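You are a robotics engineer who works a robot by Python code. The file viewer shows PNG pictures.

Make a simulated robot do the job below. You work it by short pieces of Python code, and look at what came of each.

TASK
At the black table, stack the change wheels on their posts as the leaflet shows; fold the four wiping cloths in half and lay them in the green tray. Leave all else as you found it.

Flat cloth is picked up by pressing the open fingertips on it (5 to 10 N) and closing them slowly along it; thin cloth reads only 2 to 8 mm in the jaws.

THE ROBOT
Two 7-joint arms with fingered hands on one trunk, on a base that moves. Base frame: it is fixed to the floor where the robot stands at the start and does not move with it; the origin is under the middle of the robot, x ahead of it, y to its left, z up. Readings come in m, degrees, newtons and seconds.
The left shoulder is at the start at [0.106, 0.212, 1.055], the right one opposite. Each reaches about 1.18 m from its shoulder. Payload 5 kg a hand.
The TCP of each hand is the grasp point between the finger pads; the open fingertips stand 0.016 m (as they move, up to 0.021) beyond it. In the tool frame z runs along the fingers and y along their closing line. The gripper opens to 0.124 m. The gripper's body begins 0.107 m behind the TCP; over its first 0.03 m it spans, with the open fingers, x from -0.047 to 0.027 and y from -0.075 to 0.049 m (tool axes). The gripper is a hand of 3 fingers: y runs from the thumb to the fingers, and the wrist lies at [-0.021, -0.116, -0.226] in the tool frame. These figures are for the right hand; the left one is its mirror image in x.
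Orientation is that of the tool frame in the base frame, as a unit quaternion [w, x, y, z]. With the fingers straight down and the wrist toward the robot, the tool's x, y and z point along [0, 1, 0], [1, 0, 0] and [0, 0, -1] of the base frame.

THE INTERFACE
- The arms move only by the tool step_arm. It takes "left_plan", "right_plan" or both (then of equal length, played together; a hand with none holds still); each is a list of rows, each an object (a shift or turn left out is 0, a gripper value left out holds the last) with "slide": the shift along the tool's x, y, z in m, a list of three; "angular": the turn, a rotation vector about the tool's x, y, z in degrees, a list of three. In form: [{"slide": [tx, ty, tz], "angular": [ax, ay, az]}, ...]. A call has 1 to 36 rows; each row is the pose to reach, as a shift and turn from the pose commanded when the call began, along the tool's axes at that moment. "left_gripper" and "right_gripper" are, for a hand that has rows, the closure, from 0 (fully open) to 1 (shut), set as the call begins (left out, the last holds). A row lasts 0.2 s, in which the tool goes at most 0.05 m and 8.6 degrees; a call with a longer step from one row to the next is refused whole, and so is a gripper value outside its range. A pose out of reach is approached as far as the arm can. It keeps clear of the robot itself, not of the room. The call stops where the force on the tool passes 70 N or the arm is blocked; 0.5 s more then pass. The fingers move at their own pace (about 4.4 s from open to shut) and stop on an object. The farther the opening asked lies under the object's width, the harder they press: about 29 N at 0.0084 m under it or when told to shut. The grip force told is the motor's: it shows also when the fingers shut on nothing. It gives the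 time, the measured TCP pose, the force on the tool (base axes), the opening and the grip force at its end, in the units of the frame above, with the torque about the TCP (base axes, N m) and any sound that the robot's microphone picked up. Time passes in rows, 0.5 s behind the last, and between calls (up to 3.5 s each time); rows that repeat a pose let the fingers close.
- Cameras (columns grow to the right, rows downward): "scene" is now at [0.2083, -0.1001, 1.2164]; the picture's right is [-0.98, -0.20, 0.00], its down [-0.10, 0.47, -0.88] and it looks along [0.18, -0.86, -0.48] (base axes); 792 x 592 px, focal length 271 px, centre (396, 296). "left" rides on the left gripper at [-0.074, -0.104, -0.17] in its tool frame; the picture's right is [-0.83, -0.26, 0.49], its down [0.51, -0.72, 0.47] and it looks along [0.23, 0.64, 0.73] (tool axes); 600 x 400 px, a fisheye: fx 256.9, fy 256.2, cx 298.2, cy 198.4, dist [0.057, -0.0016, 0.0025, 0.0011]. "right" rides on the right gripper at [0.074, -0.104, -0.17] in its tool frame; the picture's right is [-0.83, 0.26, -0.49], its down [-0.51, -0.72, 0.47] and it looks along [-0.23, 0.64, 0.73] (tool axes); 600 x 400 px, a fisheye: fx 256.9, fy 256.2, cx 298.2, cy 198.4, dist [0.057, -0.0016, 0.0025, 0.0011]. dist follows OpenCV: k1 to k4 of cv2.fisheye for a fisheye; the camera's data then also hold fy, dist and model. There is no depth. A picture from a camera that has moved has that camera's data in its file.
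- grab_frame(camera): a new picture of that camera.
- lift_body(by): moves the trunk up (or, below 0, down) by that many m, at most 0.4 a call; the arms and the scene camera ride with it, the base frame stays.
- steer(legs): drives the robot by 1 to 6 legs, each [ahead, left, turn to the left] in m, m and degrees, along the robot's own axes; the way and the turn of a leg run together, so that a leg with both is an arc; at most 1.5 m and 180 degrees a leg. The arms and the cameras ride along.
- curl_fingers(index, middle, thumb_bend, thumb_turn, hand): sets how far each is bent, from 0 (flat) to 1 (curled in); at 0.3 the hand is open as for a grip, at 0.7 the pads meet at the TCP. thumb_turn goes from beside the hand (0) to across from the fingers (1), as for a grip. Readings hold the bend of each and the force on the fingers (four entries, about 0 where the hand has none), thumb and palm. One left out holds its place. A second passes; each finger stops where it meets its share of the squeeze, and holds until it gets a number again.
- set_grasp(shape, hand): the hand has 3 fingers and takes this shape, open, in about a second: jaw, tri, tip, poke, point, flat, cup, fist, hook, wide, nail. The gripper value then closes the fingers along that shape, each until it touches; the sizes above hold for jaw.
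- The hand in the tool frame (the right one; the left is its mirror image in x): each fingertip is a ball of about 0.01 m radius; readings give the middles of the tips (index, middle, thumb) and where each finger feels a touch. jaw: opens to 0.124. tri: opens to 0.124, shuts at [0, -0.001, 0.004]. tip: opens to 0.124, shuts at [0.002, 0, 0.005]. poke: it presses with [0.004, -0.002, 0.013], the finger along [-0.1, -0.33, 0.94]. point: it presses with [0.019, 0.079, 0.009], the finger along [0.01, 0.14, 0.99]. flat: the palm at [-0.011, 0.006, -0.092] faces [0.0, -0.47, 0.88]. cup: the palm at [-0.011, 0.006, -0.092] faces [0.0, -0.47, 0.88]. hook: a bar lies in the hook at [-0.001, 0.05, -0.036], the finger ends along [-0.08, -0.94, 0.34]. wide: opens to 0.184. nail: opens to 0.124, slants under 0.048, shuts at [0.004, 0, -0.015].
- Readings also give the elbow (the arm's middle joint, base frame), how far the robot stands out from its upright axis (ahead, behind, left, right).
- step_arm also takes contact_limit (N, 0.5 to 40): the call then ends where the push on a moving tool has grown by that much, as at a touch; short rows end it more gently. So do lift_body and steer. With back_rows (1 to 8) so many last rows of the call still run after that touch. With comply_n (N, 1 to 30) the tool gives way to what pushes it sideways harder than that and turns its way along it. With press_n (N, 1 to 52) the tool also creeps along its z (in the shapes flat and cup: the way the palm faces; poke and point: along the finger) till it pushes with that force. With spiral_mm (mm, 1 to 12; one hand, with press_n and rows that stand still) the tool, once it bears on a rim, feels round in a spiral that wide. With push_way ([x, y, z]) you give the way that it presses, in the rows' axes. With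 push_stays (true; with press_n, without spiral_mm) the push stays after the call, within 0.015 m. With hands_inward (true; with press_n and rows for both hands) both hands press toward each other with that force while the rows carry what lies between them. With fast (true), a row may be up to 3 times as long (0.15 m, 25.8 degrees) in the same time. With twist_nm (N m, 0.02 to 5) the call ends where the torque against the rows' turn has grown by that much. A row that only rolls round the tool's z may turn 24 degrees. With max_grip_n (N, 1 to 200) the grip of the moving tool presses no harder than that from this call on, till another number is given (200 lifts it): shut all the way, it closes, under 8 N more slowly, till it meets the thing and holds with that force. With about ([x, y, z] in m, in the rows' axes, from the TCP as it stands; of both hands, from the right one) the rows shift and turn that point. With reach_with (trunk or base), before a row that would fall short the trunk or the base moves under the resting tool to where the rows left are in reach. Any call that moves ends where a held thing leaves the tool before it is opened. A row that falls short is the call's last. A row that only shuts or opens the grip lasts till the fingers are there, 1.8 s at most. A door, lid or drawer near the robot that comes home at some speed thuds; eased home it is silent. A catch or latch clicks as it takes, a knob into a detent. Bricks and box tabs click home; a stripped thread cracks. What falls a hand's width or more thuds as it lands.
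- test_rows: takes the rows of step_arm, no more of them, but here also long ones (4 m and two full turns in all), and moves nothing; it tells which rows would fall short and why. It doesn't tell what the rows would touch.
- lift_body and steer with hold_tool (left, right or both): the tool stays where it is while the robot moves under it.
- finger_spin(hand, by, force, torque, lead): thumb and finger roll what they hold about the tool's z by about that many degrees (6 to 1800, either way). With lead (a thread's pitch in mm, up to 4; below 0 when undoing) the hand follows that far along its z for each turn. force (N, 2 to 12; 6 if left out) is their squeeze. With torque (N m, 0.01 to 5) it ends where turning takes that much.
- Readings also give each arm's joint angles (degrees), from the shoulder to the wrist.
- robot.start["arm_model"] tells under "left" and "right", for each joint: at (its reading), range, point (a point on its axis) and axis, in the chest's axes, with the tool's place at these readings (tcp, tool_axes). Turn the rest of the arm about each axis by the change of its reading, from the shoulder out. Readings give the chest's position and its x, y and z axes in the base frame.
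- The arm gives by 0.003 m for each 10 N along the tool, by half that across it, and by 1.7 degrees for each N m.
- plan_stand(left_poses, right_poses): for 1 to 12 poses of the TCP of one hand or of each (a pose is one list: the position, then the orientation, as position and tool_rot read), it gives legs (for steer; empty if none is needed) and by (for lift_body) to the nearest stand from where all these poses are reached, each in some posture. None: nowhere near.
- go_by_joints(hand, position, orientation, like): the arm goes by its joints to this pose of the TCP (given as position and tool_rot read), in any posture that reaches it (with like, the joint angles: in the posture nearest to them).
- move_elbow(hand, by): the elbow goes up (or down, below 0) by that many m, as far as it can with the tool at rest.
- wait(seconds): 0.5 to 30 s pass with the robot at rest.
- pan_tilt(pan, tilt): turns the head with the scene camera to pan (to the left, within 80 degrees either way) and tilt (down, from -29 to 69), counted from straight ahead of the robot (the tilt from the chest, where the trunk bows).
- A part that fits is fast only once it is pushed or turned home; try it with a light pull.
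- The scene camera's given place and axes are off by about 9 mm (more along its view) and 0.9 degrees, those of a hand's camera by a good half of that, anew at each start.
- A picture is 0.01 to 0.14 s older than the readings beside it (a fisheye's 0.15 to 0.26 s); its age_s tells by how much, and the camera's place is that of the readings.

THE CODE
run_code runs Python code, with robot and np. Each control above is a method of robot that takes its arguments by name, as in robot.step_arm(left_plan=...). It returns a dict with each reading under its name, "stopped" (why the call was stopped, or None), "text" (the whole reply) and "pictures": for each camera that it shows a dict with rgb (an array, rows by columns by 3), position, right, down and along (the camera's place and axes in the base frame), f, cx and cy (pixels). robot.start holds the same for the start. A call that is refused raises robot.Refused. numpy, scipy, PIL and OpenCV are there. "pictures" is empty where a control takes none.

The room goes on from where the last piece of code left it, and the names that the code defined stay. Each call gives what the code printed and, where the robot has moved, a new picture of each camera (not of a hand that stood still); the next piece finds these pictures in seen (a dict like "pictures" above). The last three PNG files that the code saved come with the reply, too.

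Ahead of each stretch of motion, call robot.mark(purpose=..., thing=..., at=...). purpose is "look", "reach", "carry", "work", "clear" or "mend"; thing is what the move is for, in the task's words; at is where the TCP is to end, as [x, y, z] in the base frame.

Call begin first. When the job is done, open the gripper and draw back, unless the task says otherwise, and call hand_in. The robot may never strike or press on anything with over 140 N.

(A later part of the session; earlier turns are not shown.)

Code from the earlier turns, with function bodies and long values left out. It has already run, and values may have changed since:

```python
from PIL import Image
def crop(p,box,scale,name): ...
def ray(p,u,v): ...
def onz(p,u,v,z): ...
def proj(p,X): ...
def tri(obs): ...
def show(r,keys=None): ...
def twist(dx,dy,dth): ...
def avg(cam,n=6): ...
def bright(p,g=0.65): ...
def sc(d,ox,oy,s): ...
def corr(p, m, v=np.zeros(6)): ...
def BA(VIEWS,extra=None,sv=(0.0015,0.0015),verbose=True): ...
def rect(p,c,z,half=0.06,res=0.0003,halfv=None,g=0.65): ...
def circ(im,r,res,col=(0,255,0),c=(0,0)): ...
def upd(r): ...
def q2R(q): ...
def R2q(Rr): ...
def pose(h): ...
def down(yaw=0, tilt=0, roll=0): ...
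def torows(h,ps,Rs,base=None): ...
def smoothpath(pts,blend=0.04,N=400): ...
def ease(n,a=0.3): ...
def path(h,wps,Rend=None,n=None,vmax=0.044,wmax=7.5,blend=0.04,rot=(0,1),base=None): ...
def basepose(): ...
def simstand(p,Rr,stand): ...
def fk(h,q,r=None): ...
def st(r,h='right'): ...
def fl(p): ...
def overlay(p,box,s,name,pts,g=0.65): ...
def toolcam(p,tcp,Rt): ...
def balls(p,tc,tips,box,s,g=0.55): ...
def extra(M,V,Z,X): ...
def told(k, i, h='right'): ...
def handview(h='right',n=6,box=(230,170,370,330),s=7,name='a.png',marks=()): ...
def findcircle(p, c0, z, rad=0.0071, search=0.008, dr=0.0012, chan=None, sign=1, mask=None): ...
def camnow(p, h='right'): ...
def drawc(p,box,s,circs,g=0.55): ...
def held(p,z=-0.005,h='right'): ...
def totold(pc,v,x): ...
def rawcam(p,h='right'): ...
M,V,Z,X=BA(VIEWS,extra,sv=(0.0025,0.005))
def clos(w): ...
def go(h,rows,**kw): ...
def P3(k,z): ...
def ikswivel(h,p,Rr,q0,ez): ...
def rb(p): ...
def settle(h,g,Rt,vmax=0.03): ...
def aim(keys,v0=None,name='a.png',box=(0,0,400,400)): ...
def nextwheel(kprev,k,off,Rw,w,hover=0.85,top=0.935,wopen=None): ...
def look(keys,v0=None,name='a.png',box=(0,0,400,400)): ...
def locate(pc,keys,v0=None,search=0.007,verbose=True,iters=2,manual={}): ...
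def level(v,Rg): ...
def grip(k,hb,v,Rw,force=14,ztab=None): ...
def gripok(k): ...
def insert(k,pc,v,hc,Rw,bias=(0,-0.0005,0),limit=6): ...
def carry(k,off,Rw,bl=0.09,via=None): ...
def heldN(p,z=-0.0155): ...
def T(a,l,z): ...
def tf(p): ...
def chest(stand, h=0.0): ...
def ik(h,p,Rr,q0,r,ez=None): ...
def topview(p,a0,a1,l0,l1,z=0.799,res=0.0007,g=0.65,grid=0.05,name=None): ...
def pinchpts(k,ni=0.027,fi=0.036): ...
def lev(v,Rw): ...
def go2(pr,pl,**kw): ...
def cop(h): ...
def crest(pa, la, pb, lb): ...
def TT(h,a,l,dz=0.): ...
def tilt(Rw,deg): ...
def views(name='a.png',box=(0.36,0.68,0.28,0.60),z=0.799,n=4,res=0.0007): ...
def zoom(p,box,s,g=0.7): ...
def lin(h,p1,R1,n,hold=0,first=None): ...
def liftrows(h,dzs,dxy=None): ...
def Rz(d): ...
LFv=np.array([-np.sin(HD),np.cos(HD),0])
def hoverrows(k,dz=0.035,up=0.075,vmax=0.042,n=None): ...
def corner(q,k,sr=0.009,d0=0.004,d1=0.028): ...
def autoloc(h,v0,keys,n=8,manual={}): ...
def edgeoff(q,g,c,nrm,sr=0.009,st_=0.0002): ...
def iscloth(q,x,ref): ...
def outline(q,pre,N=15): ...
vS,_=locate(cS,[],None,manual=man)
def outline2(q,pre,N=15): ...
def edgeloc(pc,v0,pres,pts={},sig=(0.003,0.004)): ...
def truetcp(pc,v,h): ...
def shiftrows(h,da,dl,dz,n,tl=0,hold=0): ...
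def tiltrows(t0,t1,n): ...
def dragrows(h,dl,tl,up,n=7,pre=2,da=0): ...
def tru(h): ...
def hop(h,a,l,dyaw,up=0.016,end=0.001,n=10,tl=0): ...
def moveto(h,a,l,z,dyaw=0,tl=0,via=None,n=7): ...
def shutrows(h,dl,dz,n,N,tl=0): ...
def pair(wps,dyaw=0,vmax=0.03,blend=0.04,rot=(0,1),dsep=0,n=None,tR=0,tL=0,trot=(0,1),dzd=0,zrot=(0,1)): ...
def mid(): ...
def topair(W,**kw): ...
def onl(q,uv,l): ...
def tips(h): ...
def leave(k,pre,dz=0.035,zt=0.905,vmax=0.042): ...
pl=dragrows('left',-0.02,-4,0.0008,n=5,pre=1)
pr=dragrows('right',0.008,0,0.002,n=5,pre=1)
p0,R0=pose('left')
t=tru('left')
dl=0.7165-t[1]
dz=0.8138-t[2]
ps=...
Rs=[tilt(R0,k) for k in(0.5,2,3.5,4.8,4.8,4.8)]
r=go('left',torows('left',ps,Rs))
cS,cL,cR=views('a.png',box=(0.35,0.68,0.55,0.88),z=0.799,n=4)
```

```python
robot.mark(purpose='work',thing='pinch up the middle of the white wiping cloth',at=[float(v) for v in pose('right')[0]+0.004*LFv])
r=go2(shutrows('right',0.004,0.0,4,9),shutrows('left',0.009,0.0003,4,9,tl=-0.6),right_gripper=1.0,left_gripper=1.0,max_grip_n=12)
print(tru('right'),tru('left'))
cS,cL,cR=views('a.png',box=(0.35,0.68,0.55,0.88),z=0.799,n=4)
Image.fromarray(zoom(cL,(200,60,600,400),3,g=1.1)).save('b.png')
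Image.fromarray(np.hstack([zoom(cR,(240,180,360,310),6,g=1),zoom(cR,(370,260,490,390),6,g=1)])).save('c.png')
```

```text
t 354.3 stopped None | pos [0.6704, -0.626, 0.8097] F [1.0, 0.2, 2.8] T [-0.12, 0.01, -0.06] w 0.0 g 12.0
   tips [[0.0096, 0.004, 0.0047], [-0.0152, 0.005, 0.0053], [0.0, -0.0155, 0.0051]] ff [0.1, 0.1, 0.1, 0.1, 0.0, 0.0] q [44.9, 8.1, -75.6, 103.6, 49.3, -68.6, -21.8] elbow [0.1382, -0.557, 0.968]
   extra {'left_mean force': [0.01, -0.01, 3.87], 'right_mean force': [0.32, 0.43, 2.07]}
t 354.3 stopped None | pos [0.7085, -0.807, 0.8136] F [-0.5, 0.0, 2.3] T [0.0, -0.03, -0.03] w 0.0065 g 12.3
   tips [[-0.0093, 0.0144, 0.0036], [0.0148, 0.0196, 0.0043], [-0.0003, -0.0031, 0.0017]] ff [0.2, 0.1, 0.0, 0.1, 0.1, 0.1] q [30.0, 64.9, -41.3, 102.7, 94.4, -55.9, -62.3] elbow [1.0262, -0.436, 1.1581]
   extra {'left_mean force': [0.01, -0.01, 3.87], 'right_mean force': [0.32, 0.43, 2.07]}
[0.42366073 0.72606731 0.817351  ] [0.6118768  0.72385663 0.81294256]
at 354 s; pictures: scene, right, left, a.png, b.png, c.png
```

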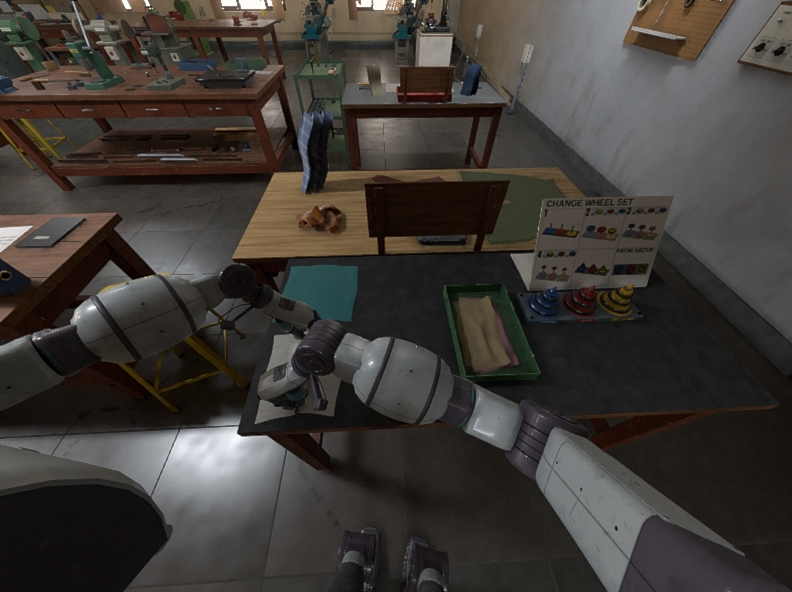

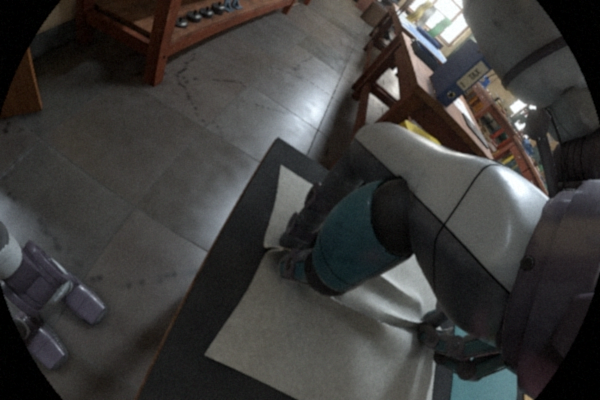

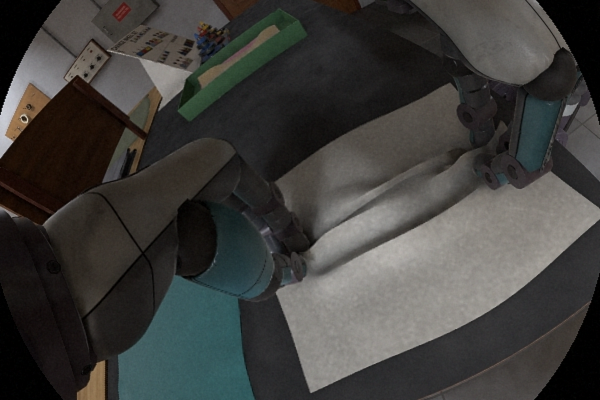

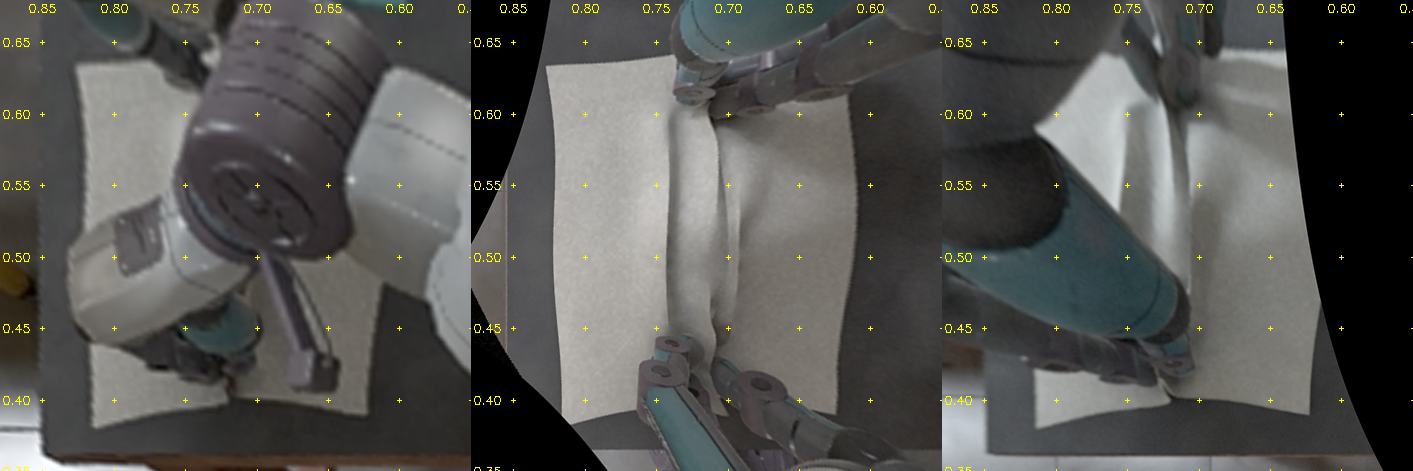

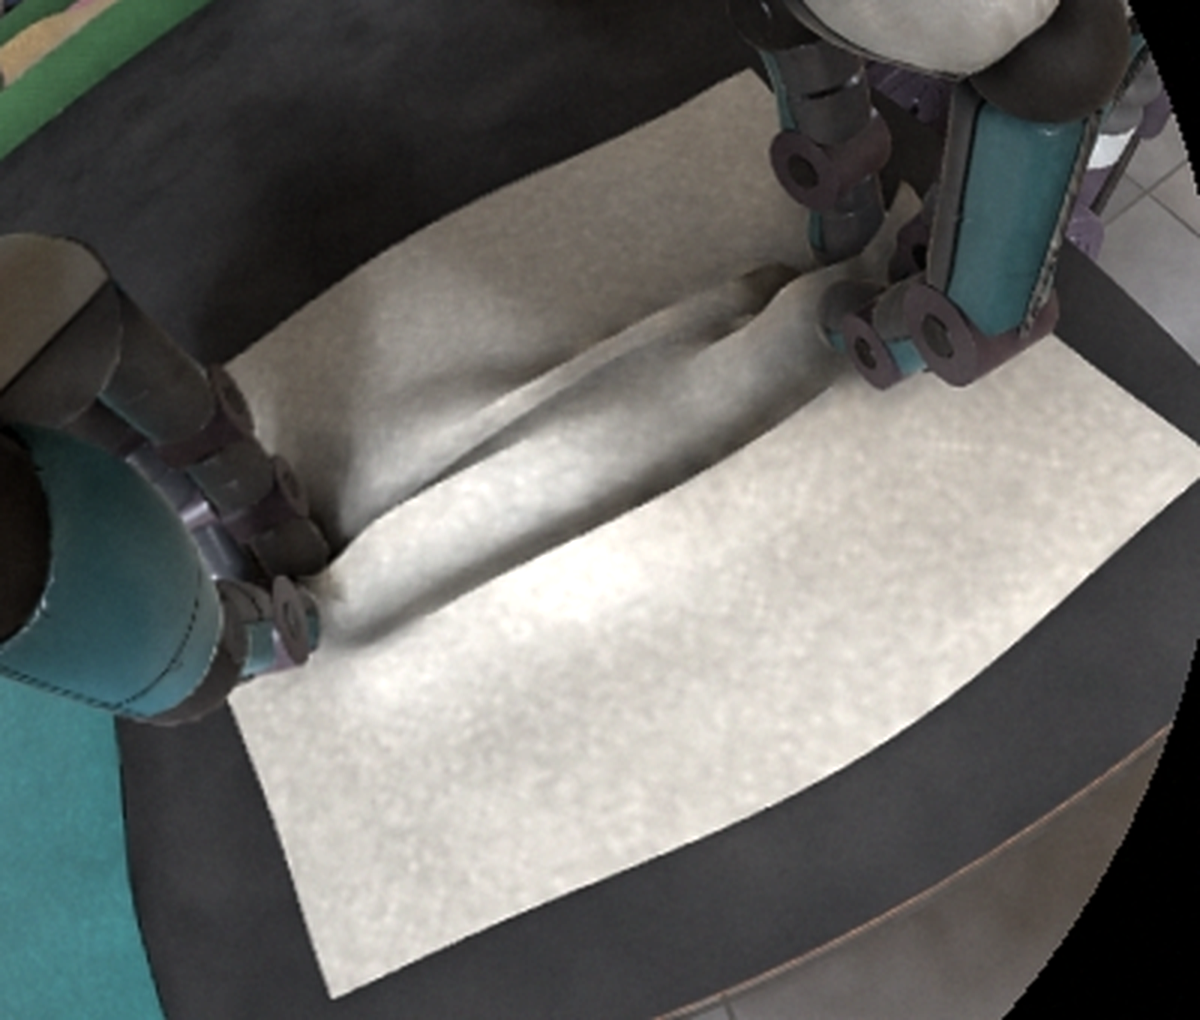

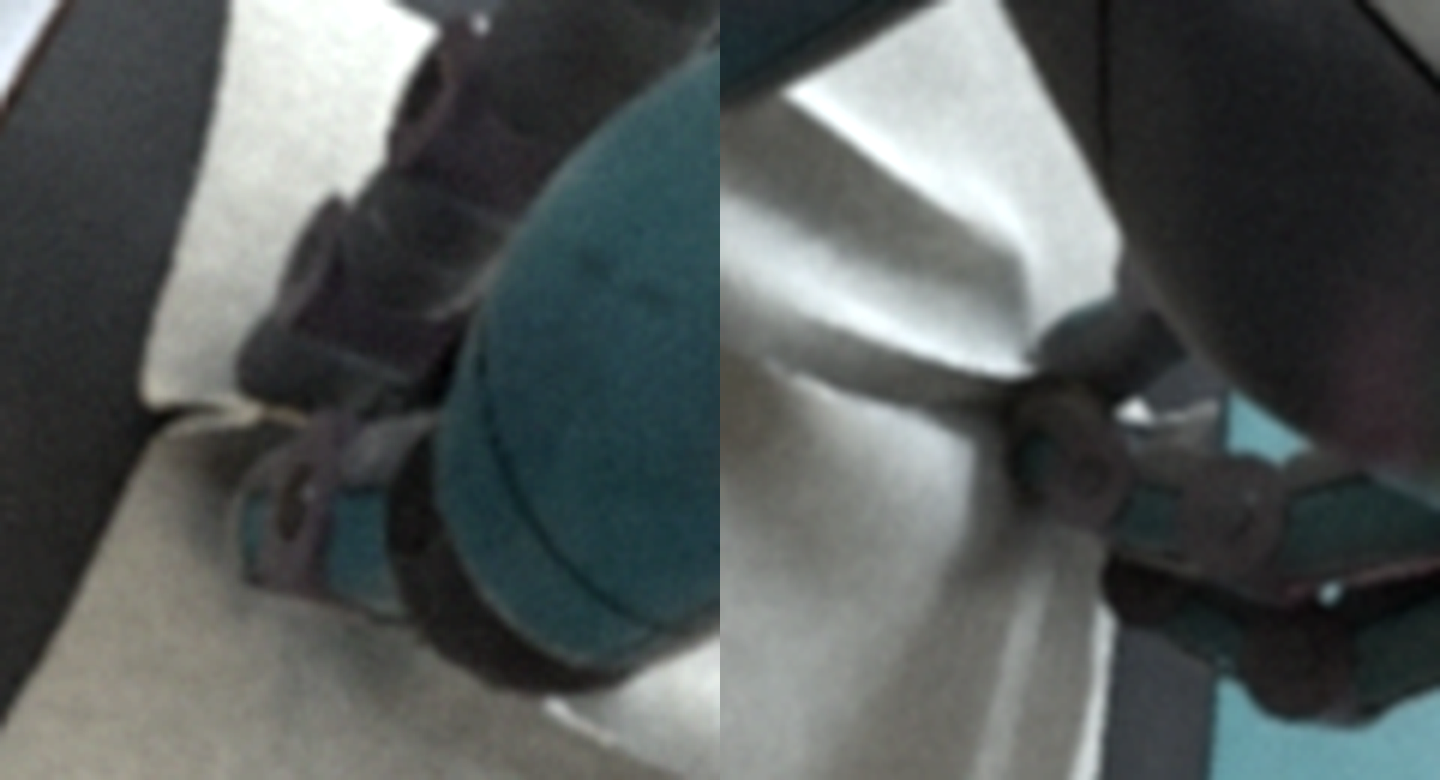

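```python
dz=[0.003,0.008,0.016,0.026,0.037,0.047,0.054,0.057]
robot.mark(purpose='work',thing='fold the white wiping cloth',at=[float(v) for v in pose('right')[0]+[0,0,0.057]])
r=go2(liftrows('right',dz),liftrows('left',dz))
cS,cL,cR=views('a.png',box=(0.35,0.68,0.55,0.88),z=0.799,n=3)
Image.fromarray(zoom(cL,(200,60,600,400),3,g=1.1)).save('b.png')
Image.fromarray(zoom(cR,(160,130,500,400),4,g=1.1)).save('c.png')
```

```text
t 356.2 stopped None | pos [0.6701, -0.6266, 0.8656] F [-0.4, 0.2, 0.4] T [-0.11, -0.02, -0.07] w 0.0 g 12.4
   tips [[0.0096, 0.004, 0.0047], [-0.0156, 0.0035, 0.0057], [0.0, -0.0155, 0.0051]] ff [0.0, 0.0, 0.1, 0.0, 0.1, 0.0] q [47.4, 7.4, -73.8, 108.2, 50.8, -73.5, -18.0] elbow [0.142, -0.5757, 0.98]
t 356.2 stopped None | pos [0.7081, -0.807, 0.87] F [0.0, 0.5, 0.1] T [-0.06, 0.0, 0.02] w 0.0065 g 12.0
   tips [[-0.0093, 0.0144, 0.0036], [0.0145, 0.0175, 0.0027], [-0.0006, -0.0015, 0.0018]] ff [0.1, 0.0, 0.1, 0.0, 0.1, 0.1] q [31.6, 68.1, -39.2, 107.3, 96.0, -58.3, -58.4] elbow [1.0379, -0.4351, 1.1839]
at 356 s; pictures: scene, right, left, a.png, b.png, c.png
```

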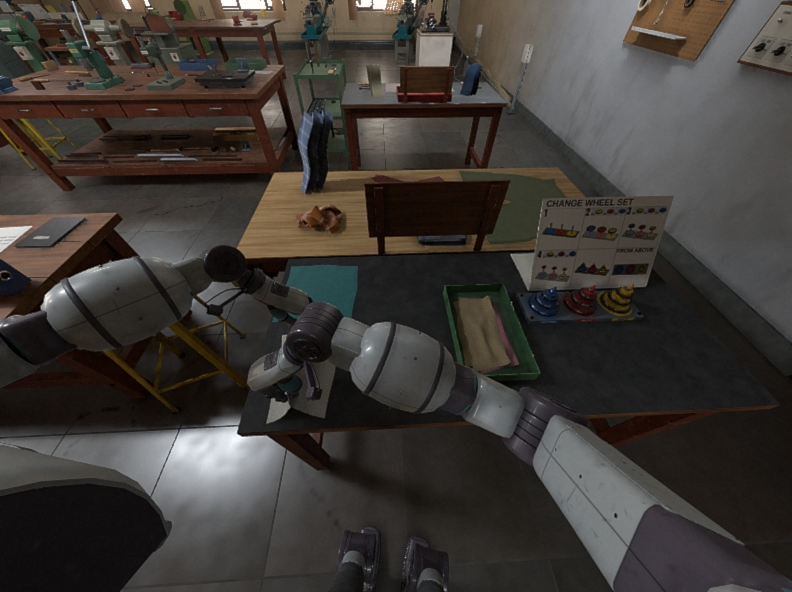

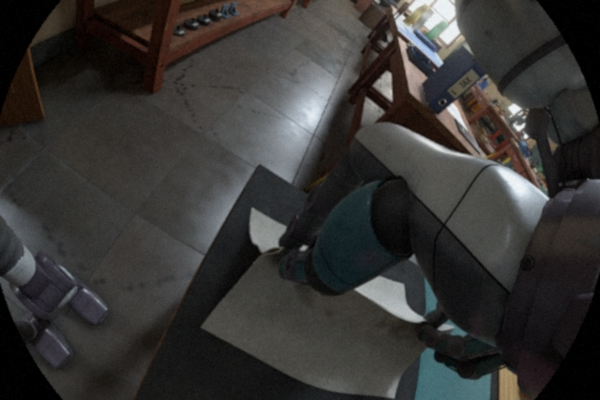

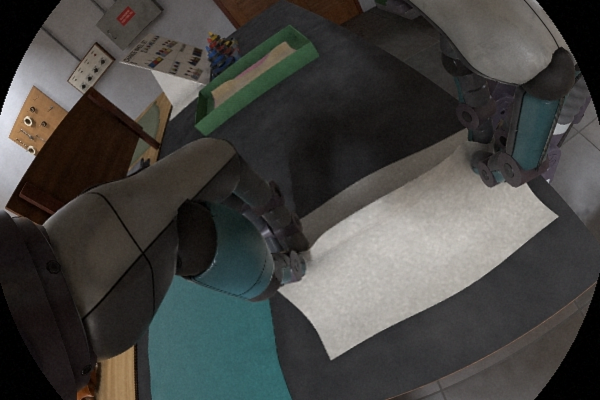

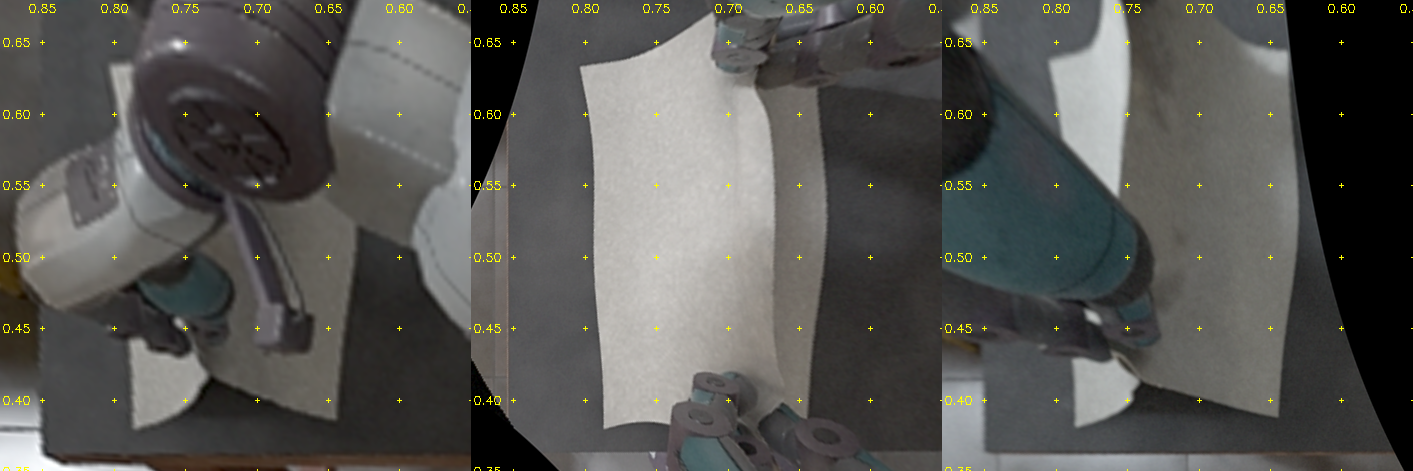

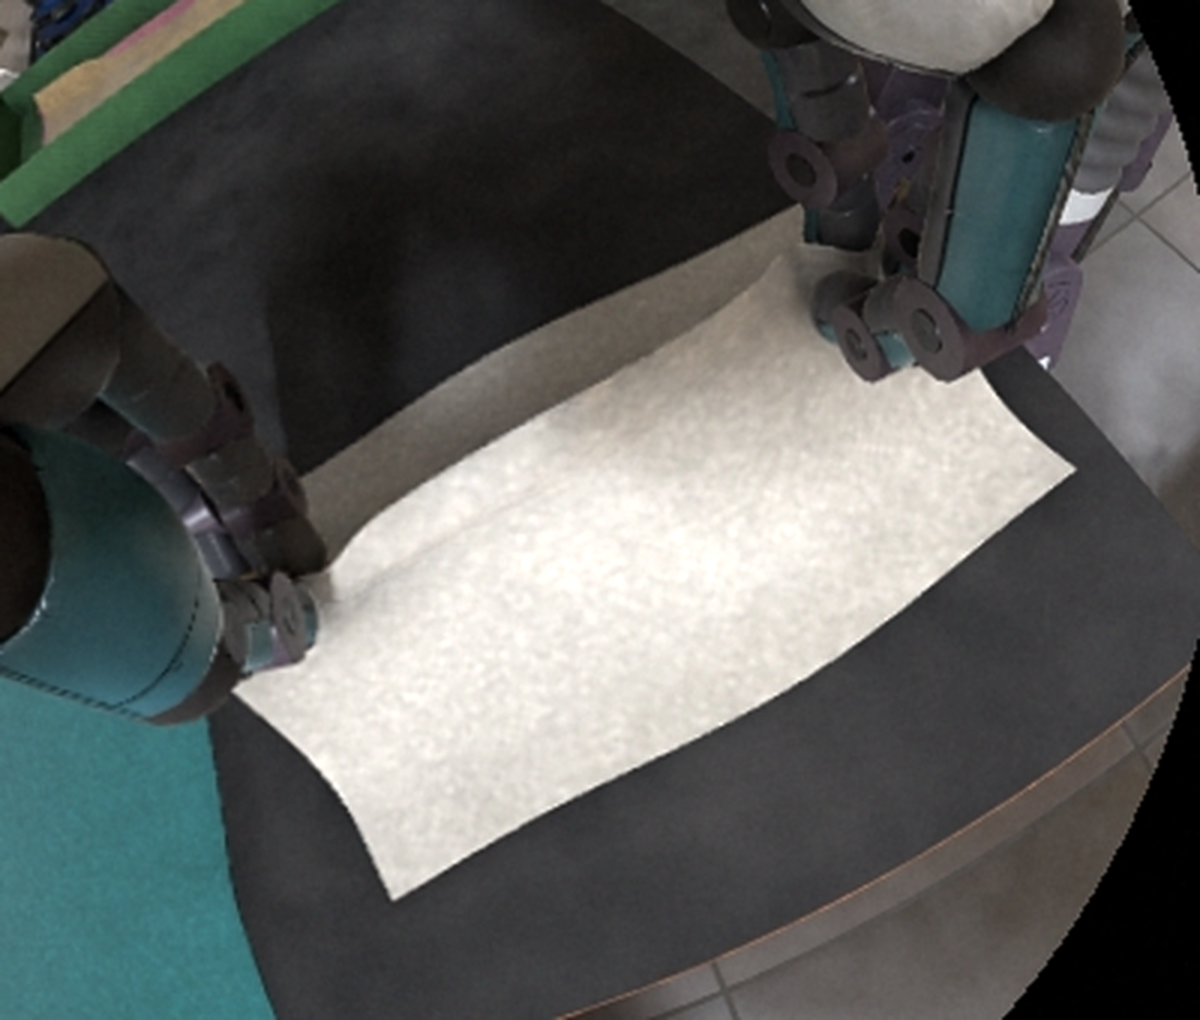

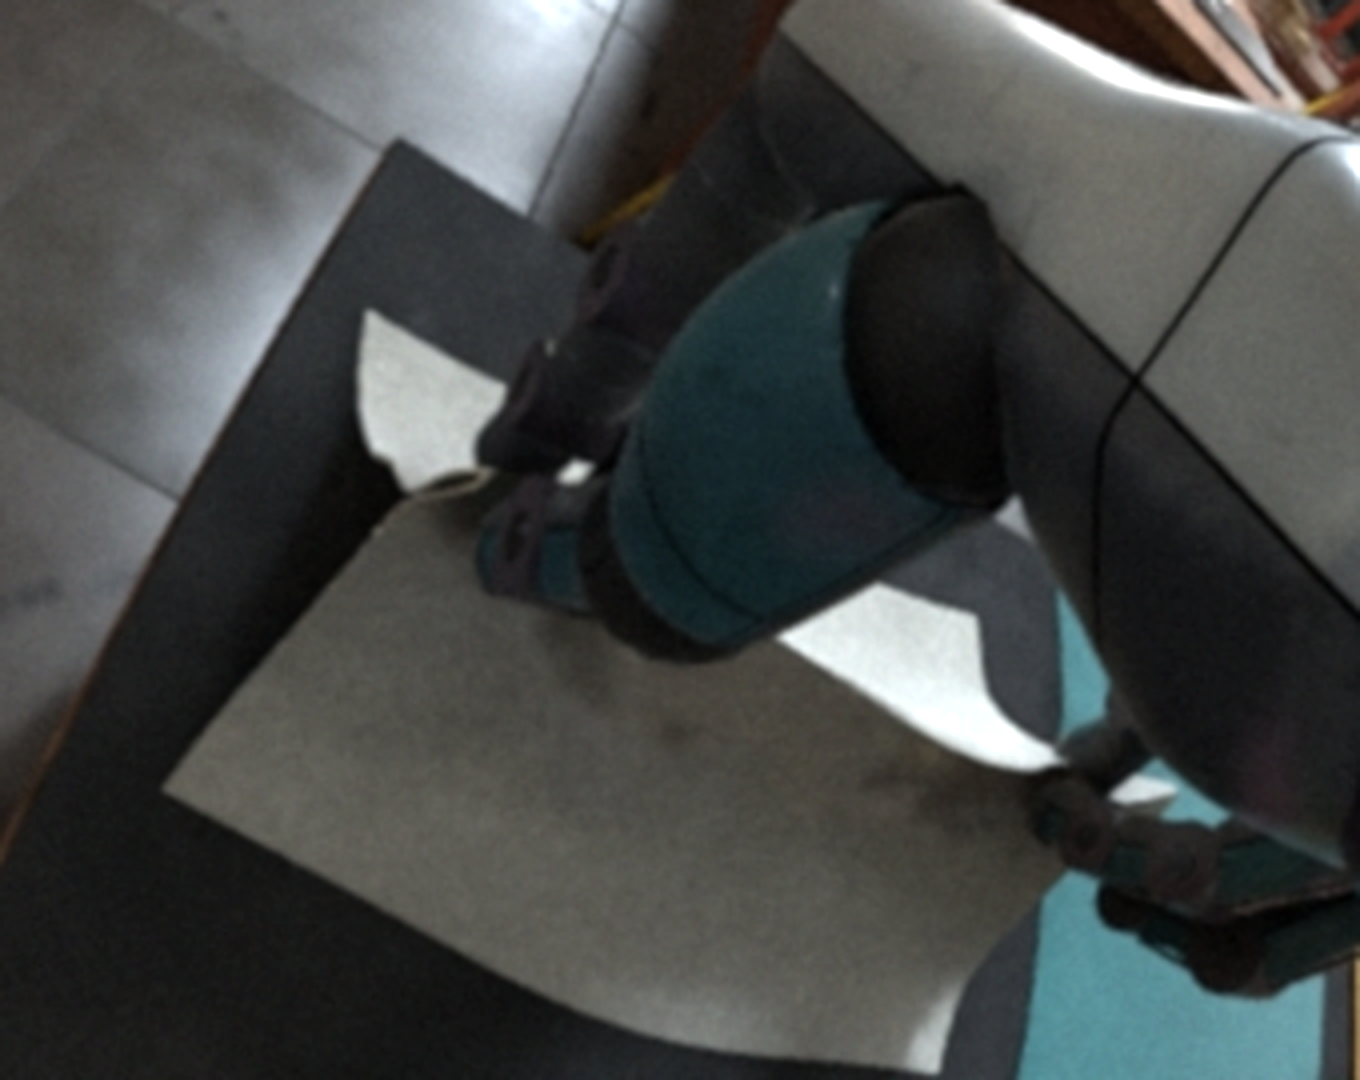

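```python
cS=corr(corr(avg('scene',8),M['scene']),np.zeros(6),vS)
for k,uv in dict(FL=(444,285),FR=(503.75,284),NR=(541,372.75)).items(): print(k,tf(onz(cS,*uv,0.836)).round(3))
m=mid(); print(m)
pr,pl,eR,eL=topair([(m[0],m[1]-0.003,0.945),(0.56,0.58,0.958),(0.612,0.40,0.958),(0.612,0.335,0.956)],dyaw=0.6,rot=(0.2,0.9),vmax=0.03,blend=0.04)
print(len(pr),tf(eR),tf(eL))
robot.mark(purpose='carry',thing='folded white wiping cloth to the green tray',at=[float(v) for v in eR])
r=go2(pr,pl)
cS,cL,cR=views('a.png',box=(0.42,0.85,0.1,0.45),z=0.81,n=4)
Image.fromarray(zoom(cL,(200,60,600,400),3,g=0.9)).save('b.png')
Image.fromarray(zoom(cR,(160,130,500,400),4,g=0.9)).save('c.png')
print(tru('right'),tru('left'))
```

```text
FL [0.784 0.287 0.836]
FR [0.779 0.084 0.836]
NR [0.462 0.083 0.836]
[0.5180077  0.72456723 0.87129336]
20 [0.5184888  0.32354175 0.95030664] [0.70246433 0.33542299 0.95470664]
t 360.7 stopped None | pos [0.2978, -0.7792, 0.951] F [-0.3, 0.3, 0.8] T [-0.1, 0.05, -0.05] w 0.0 g 12.2
   tips [[0.0096, 0.004, 0.0047], [-0.0156, 0.0035, 0.0057], [0.0, -0.0155, 0.0051]] ff [0.1, 0.0, 0.0, 0.0, 0.0, 0.0] q [51.4, 42.3, -50.7, 113.4, 85.5, -79.0, -47.2] elbow [-0.13, -0.5269, 1.0921]
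t 360.7 stopped None | pos [0.3379, -0.9589, 0.9549] F [0.0, 0.2, 0.1] T [-0.04, -0.03, 0.02] w 0.0065 g 11.6
   tips [[-0.0093, 0.0144, 0.0036], [0.0145, 0.0175, 0.0027], [-0.0006, -0.0015, 0.0018]] ff [0.0, 0.1, 0.1, 0.0, 0.0, 0.1] q [61.1, 26.8, -53.3, 92.1, 71.2, -72.1, -28.6] elbow [0.778, -0.674, 1.094]
[0.51804563 0.3344019  0.95863465] [0.70527463 0.33440183 0.95424906]
at 362 s; pictures: scene, right, left, a.png, b.png, c.png
```

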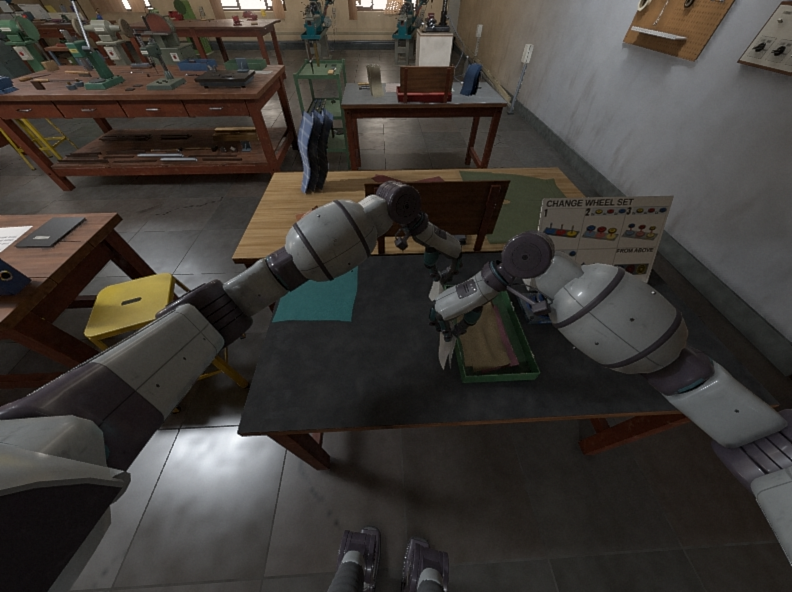

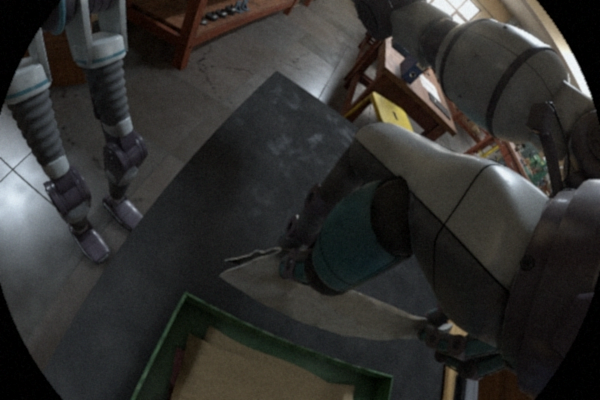

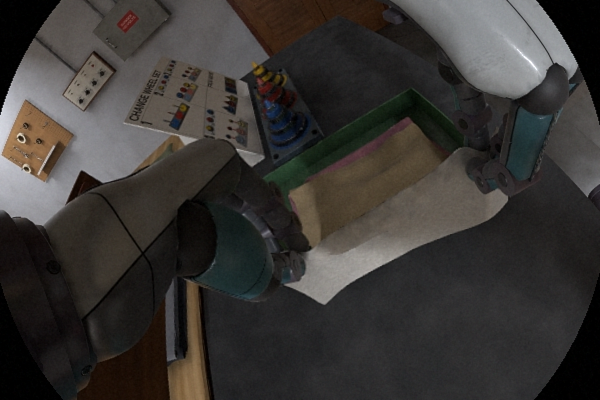

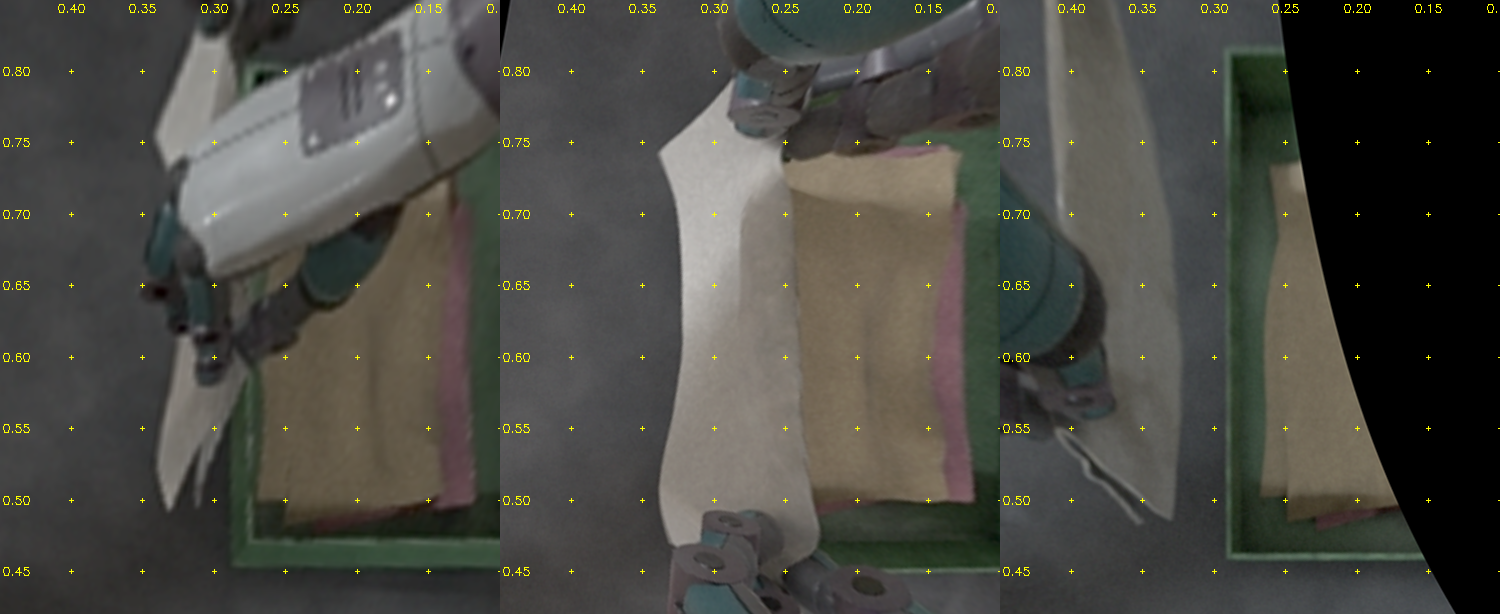

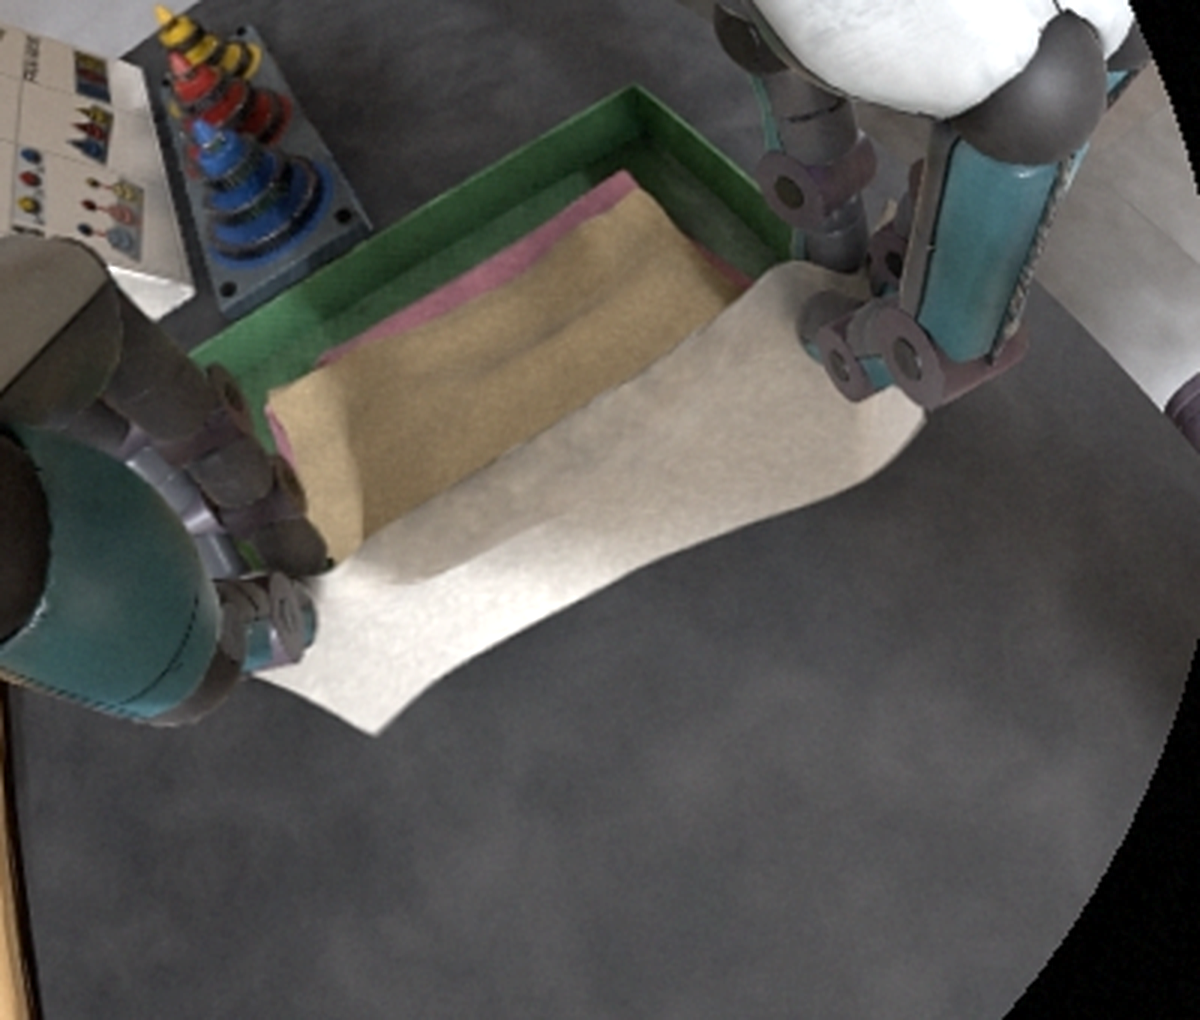

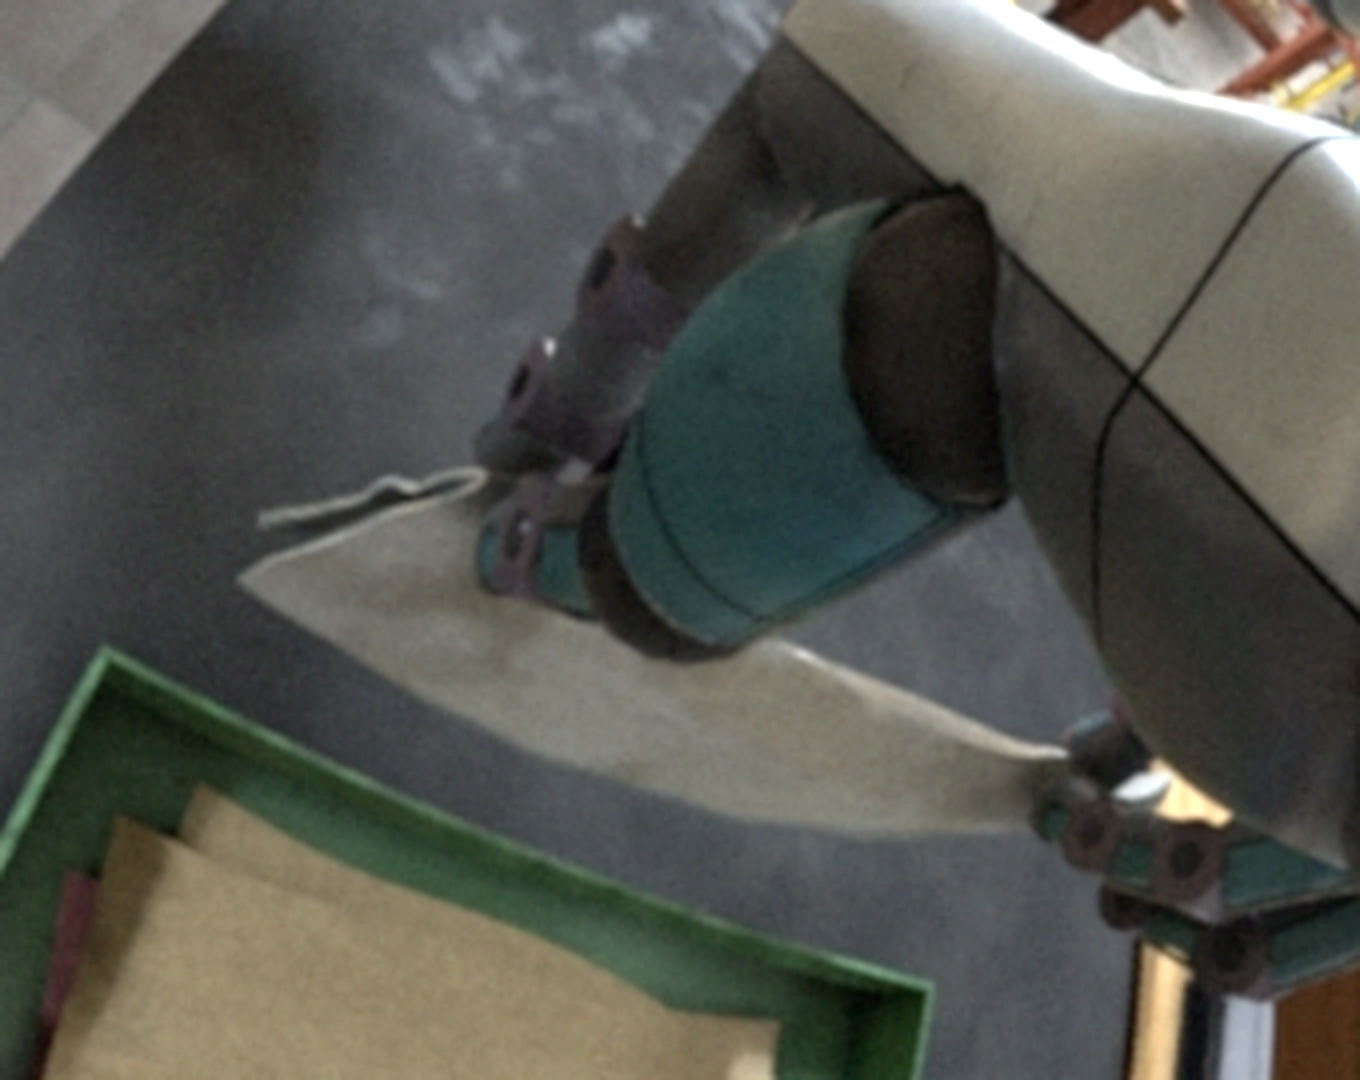

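```python
W=[(0.615,0.285,0.948),(0.616,0.256,0.924),(0.616,0.215,0.911),(0.616,0.175,0.888),(0.616,0.149,0.863),(0.616,0.140,0.845)]
pr,pl,eR,eL=topair(W,vmax=0.018,blend=0.02,tR=-8,tL=8,trot=(0.5,1))
print(len(pr),tf(eR),tf(eL))
robot.mark(purpose='carry',thing='folded white wiping cloth into the green tray',at=[float(v) for v in eR])
r=go2(pr,pl)
print(tru('right'),tru('left'))
cS,cL,cR=views('a.png',box=(0.42,0.80,0.04,0.36),z=0.815)
Image.fromarray(zoom(cL,(200,60,600,400),3)).save('b.png')
Image.fromarray(zoom(cR,(160,140,480,400),4)).save('c.png')
```

```text
16 [0.52262622 0.12840766 0.83955815] [0.70634559 0.14054406 0.84345815]
t 365.4 stopped None | pos [0.107, -0.8135, 0.8391] F [-0.4, 0.5, 0.6] T [-0.13, 0.01, -0.07] w 0.0 g 12.1
   tips [[0.0096, 0.004, 0.0047], [-0.0156, 0.0035, 0.0057], [0.0, -0.0155, 0.0051]] ff [0.1, 0.0, 0.0, 0.1, 0.0, 0.1] q [41.4, 51.2, -42.9, 92.3, 101.0, -77.9, -82.0] elbow [-0.181, -0.4478, 1.0989]
t 365.4 stopped None | pos [0.147, -0.9922, 0.8436] F [-0.2, 0.3, 0.0] T [-0.06, -0.05, 0.02] w 0.0066 g 12.3
   tips [[-0.0093, 0.0144, 0.0036], [0.0165, 0.0176, 0.0035], [0.0011, -0.0022, 0.002]] ff [0.0, 0.1, 0.0, 0.1, 0.1, 0.0] q [66.1, 1.5, -62.8, 60.2, 61.3, -66.4, -30.5] elbow [0.5661, -0.712, 1.098]
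[0.52200856 0.14042983 0.84691646] [0.70885625 0.14054999 0.84273336]
at 365 s; pictures: scene, right, left, a.png, b.png, c.png
```

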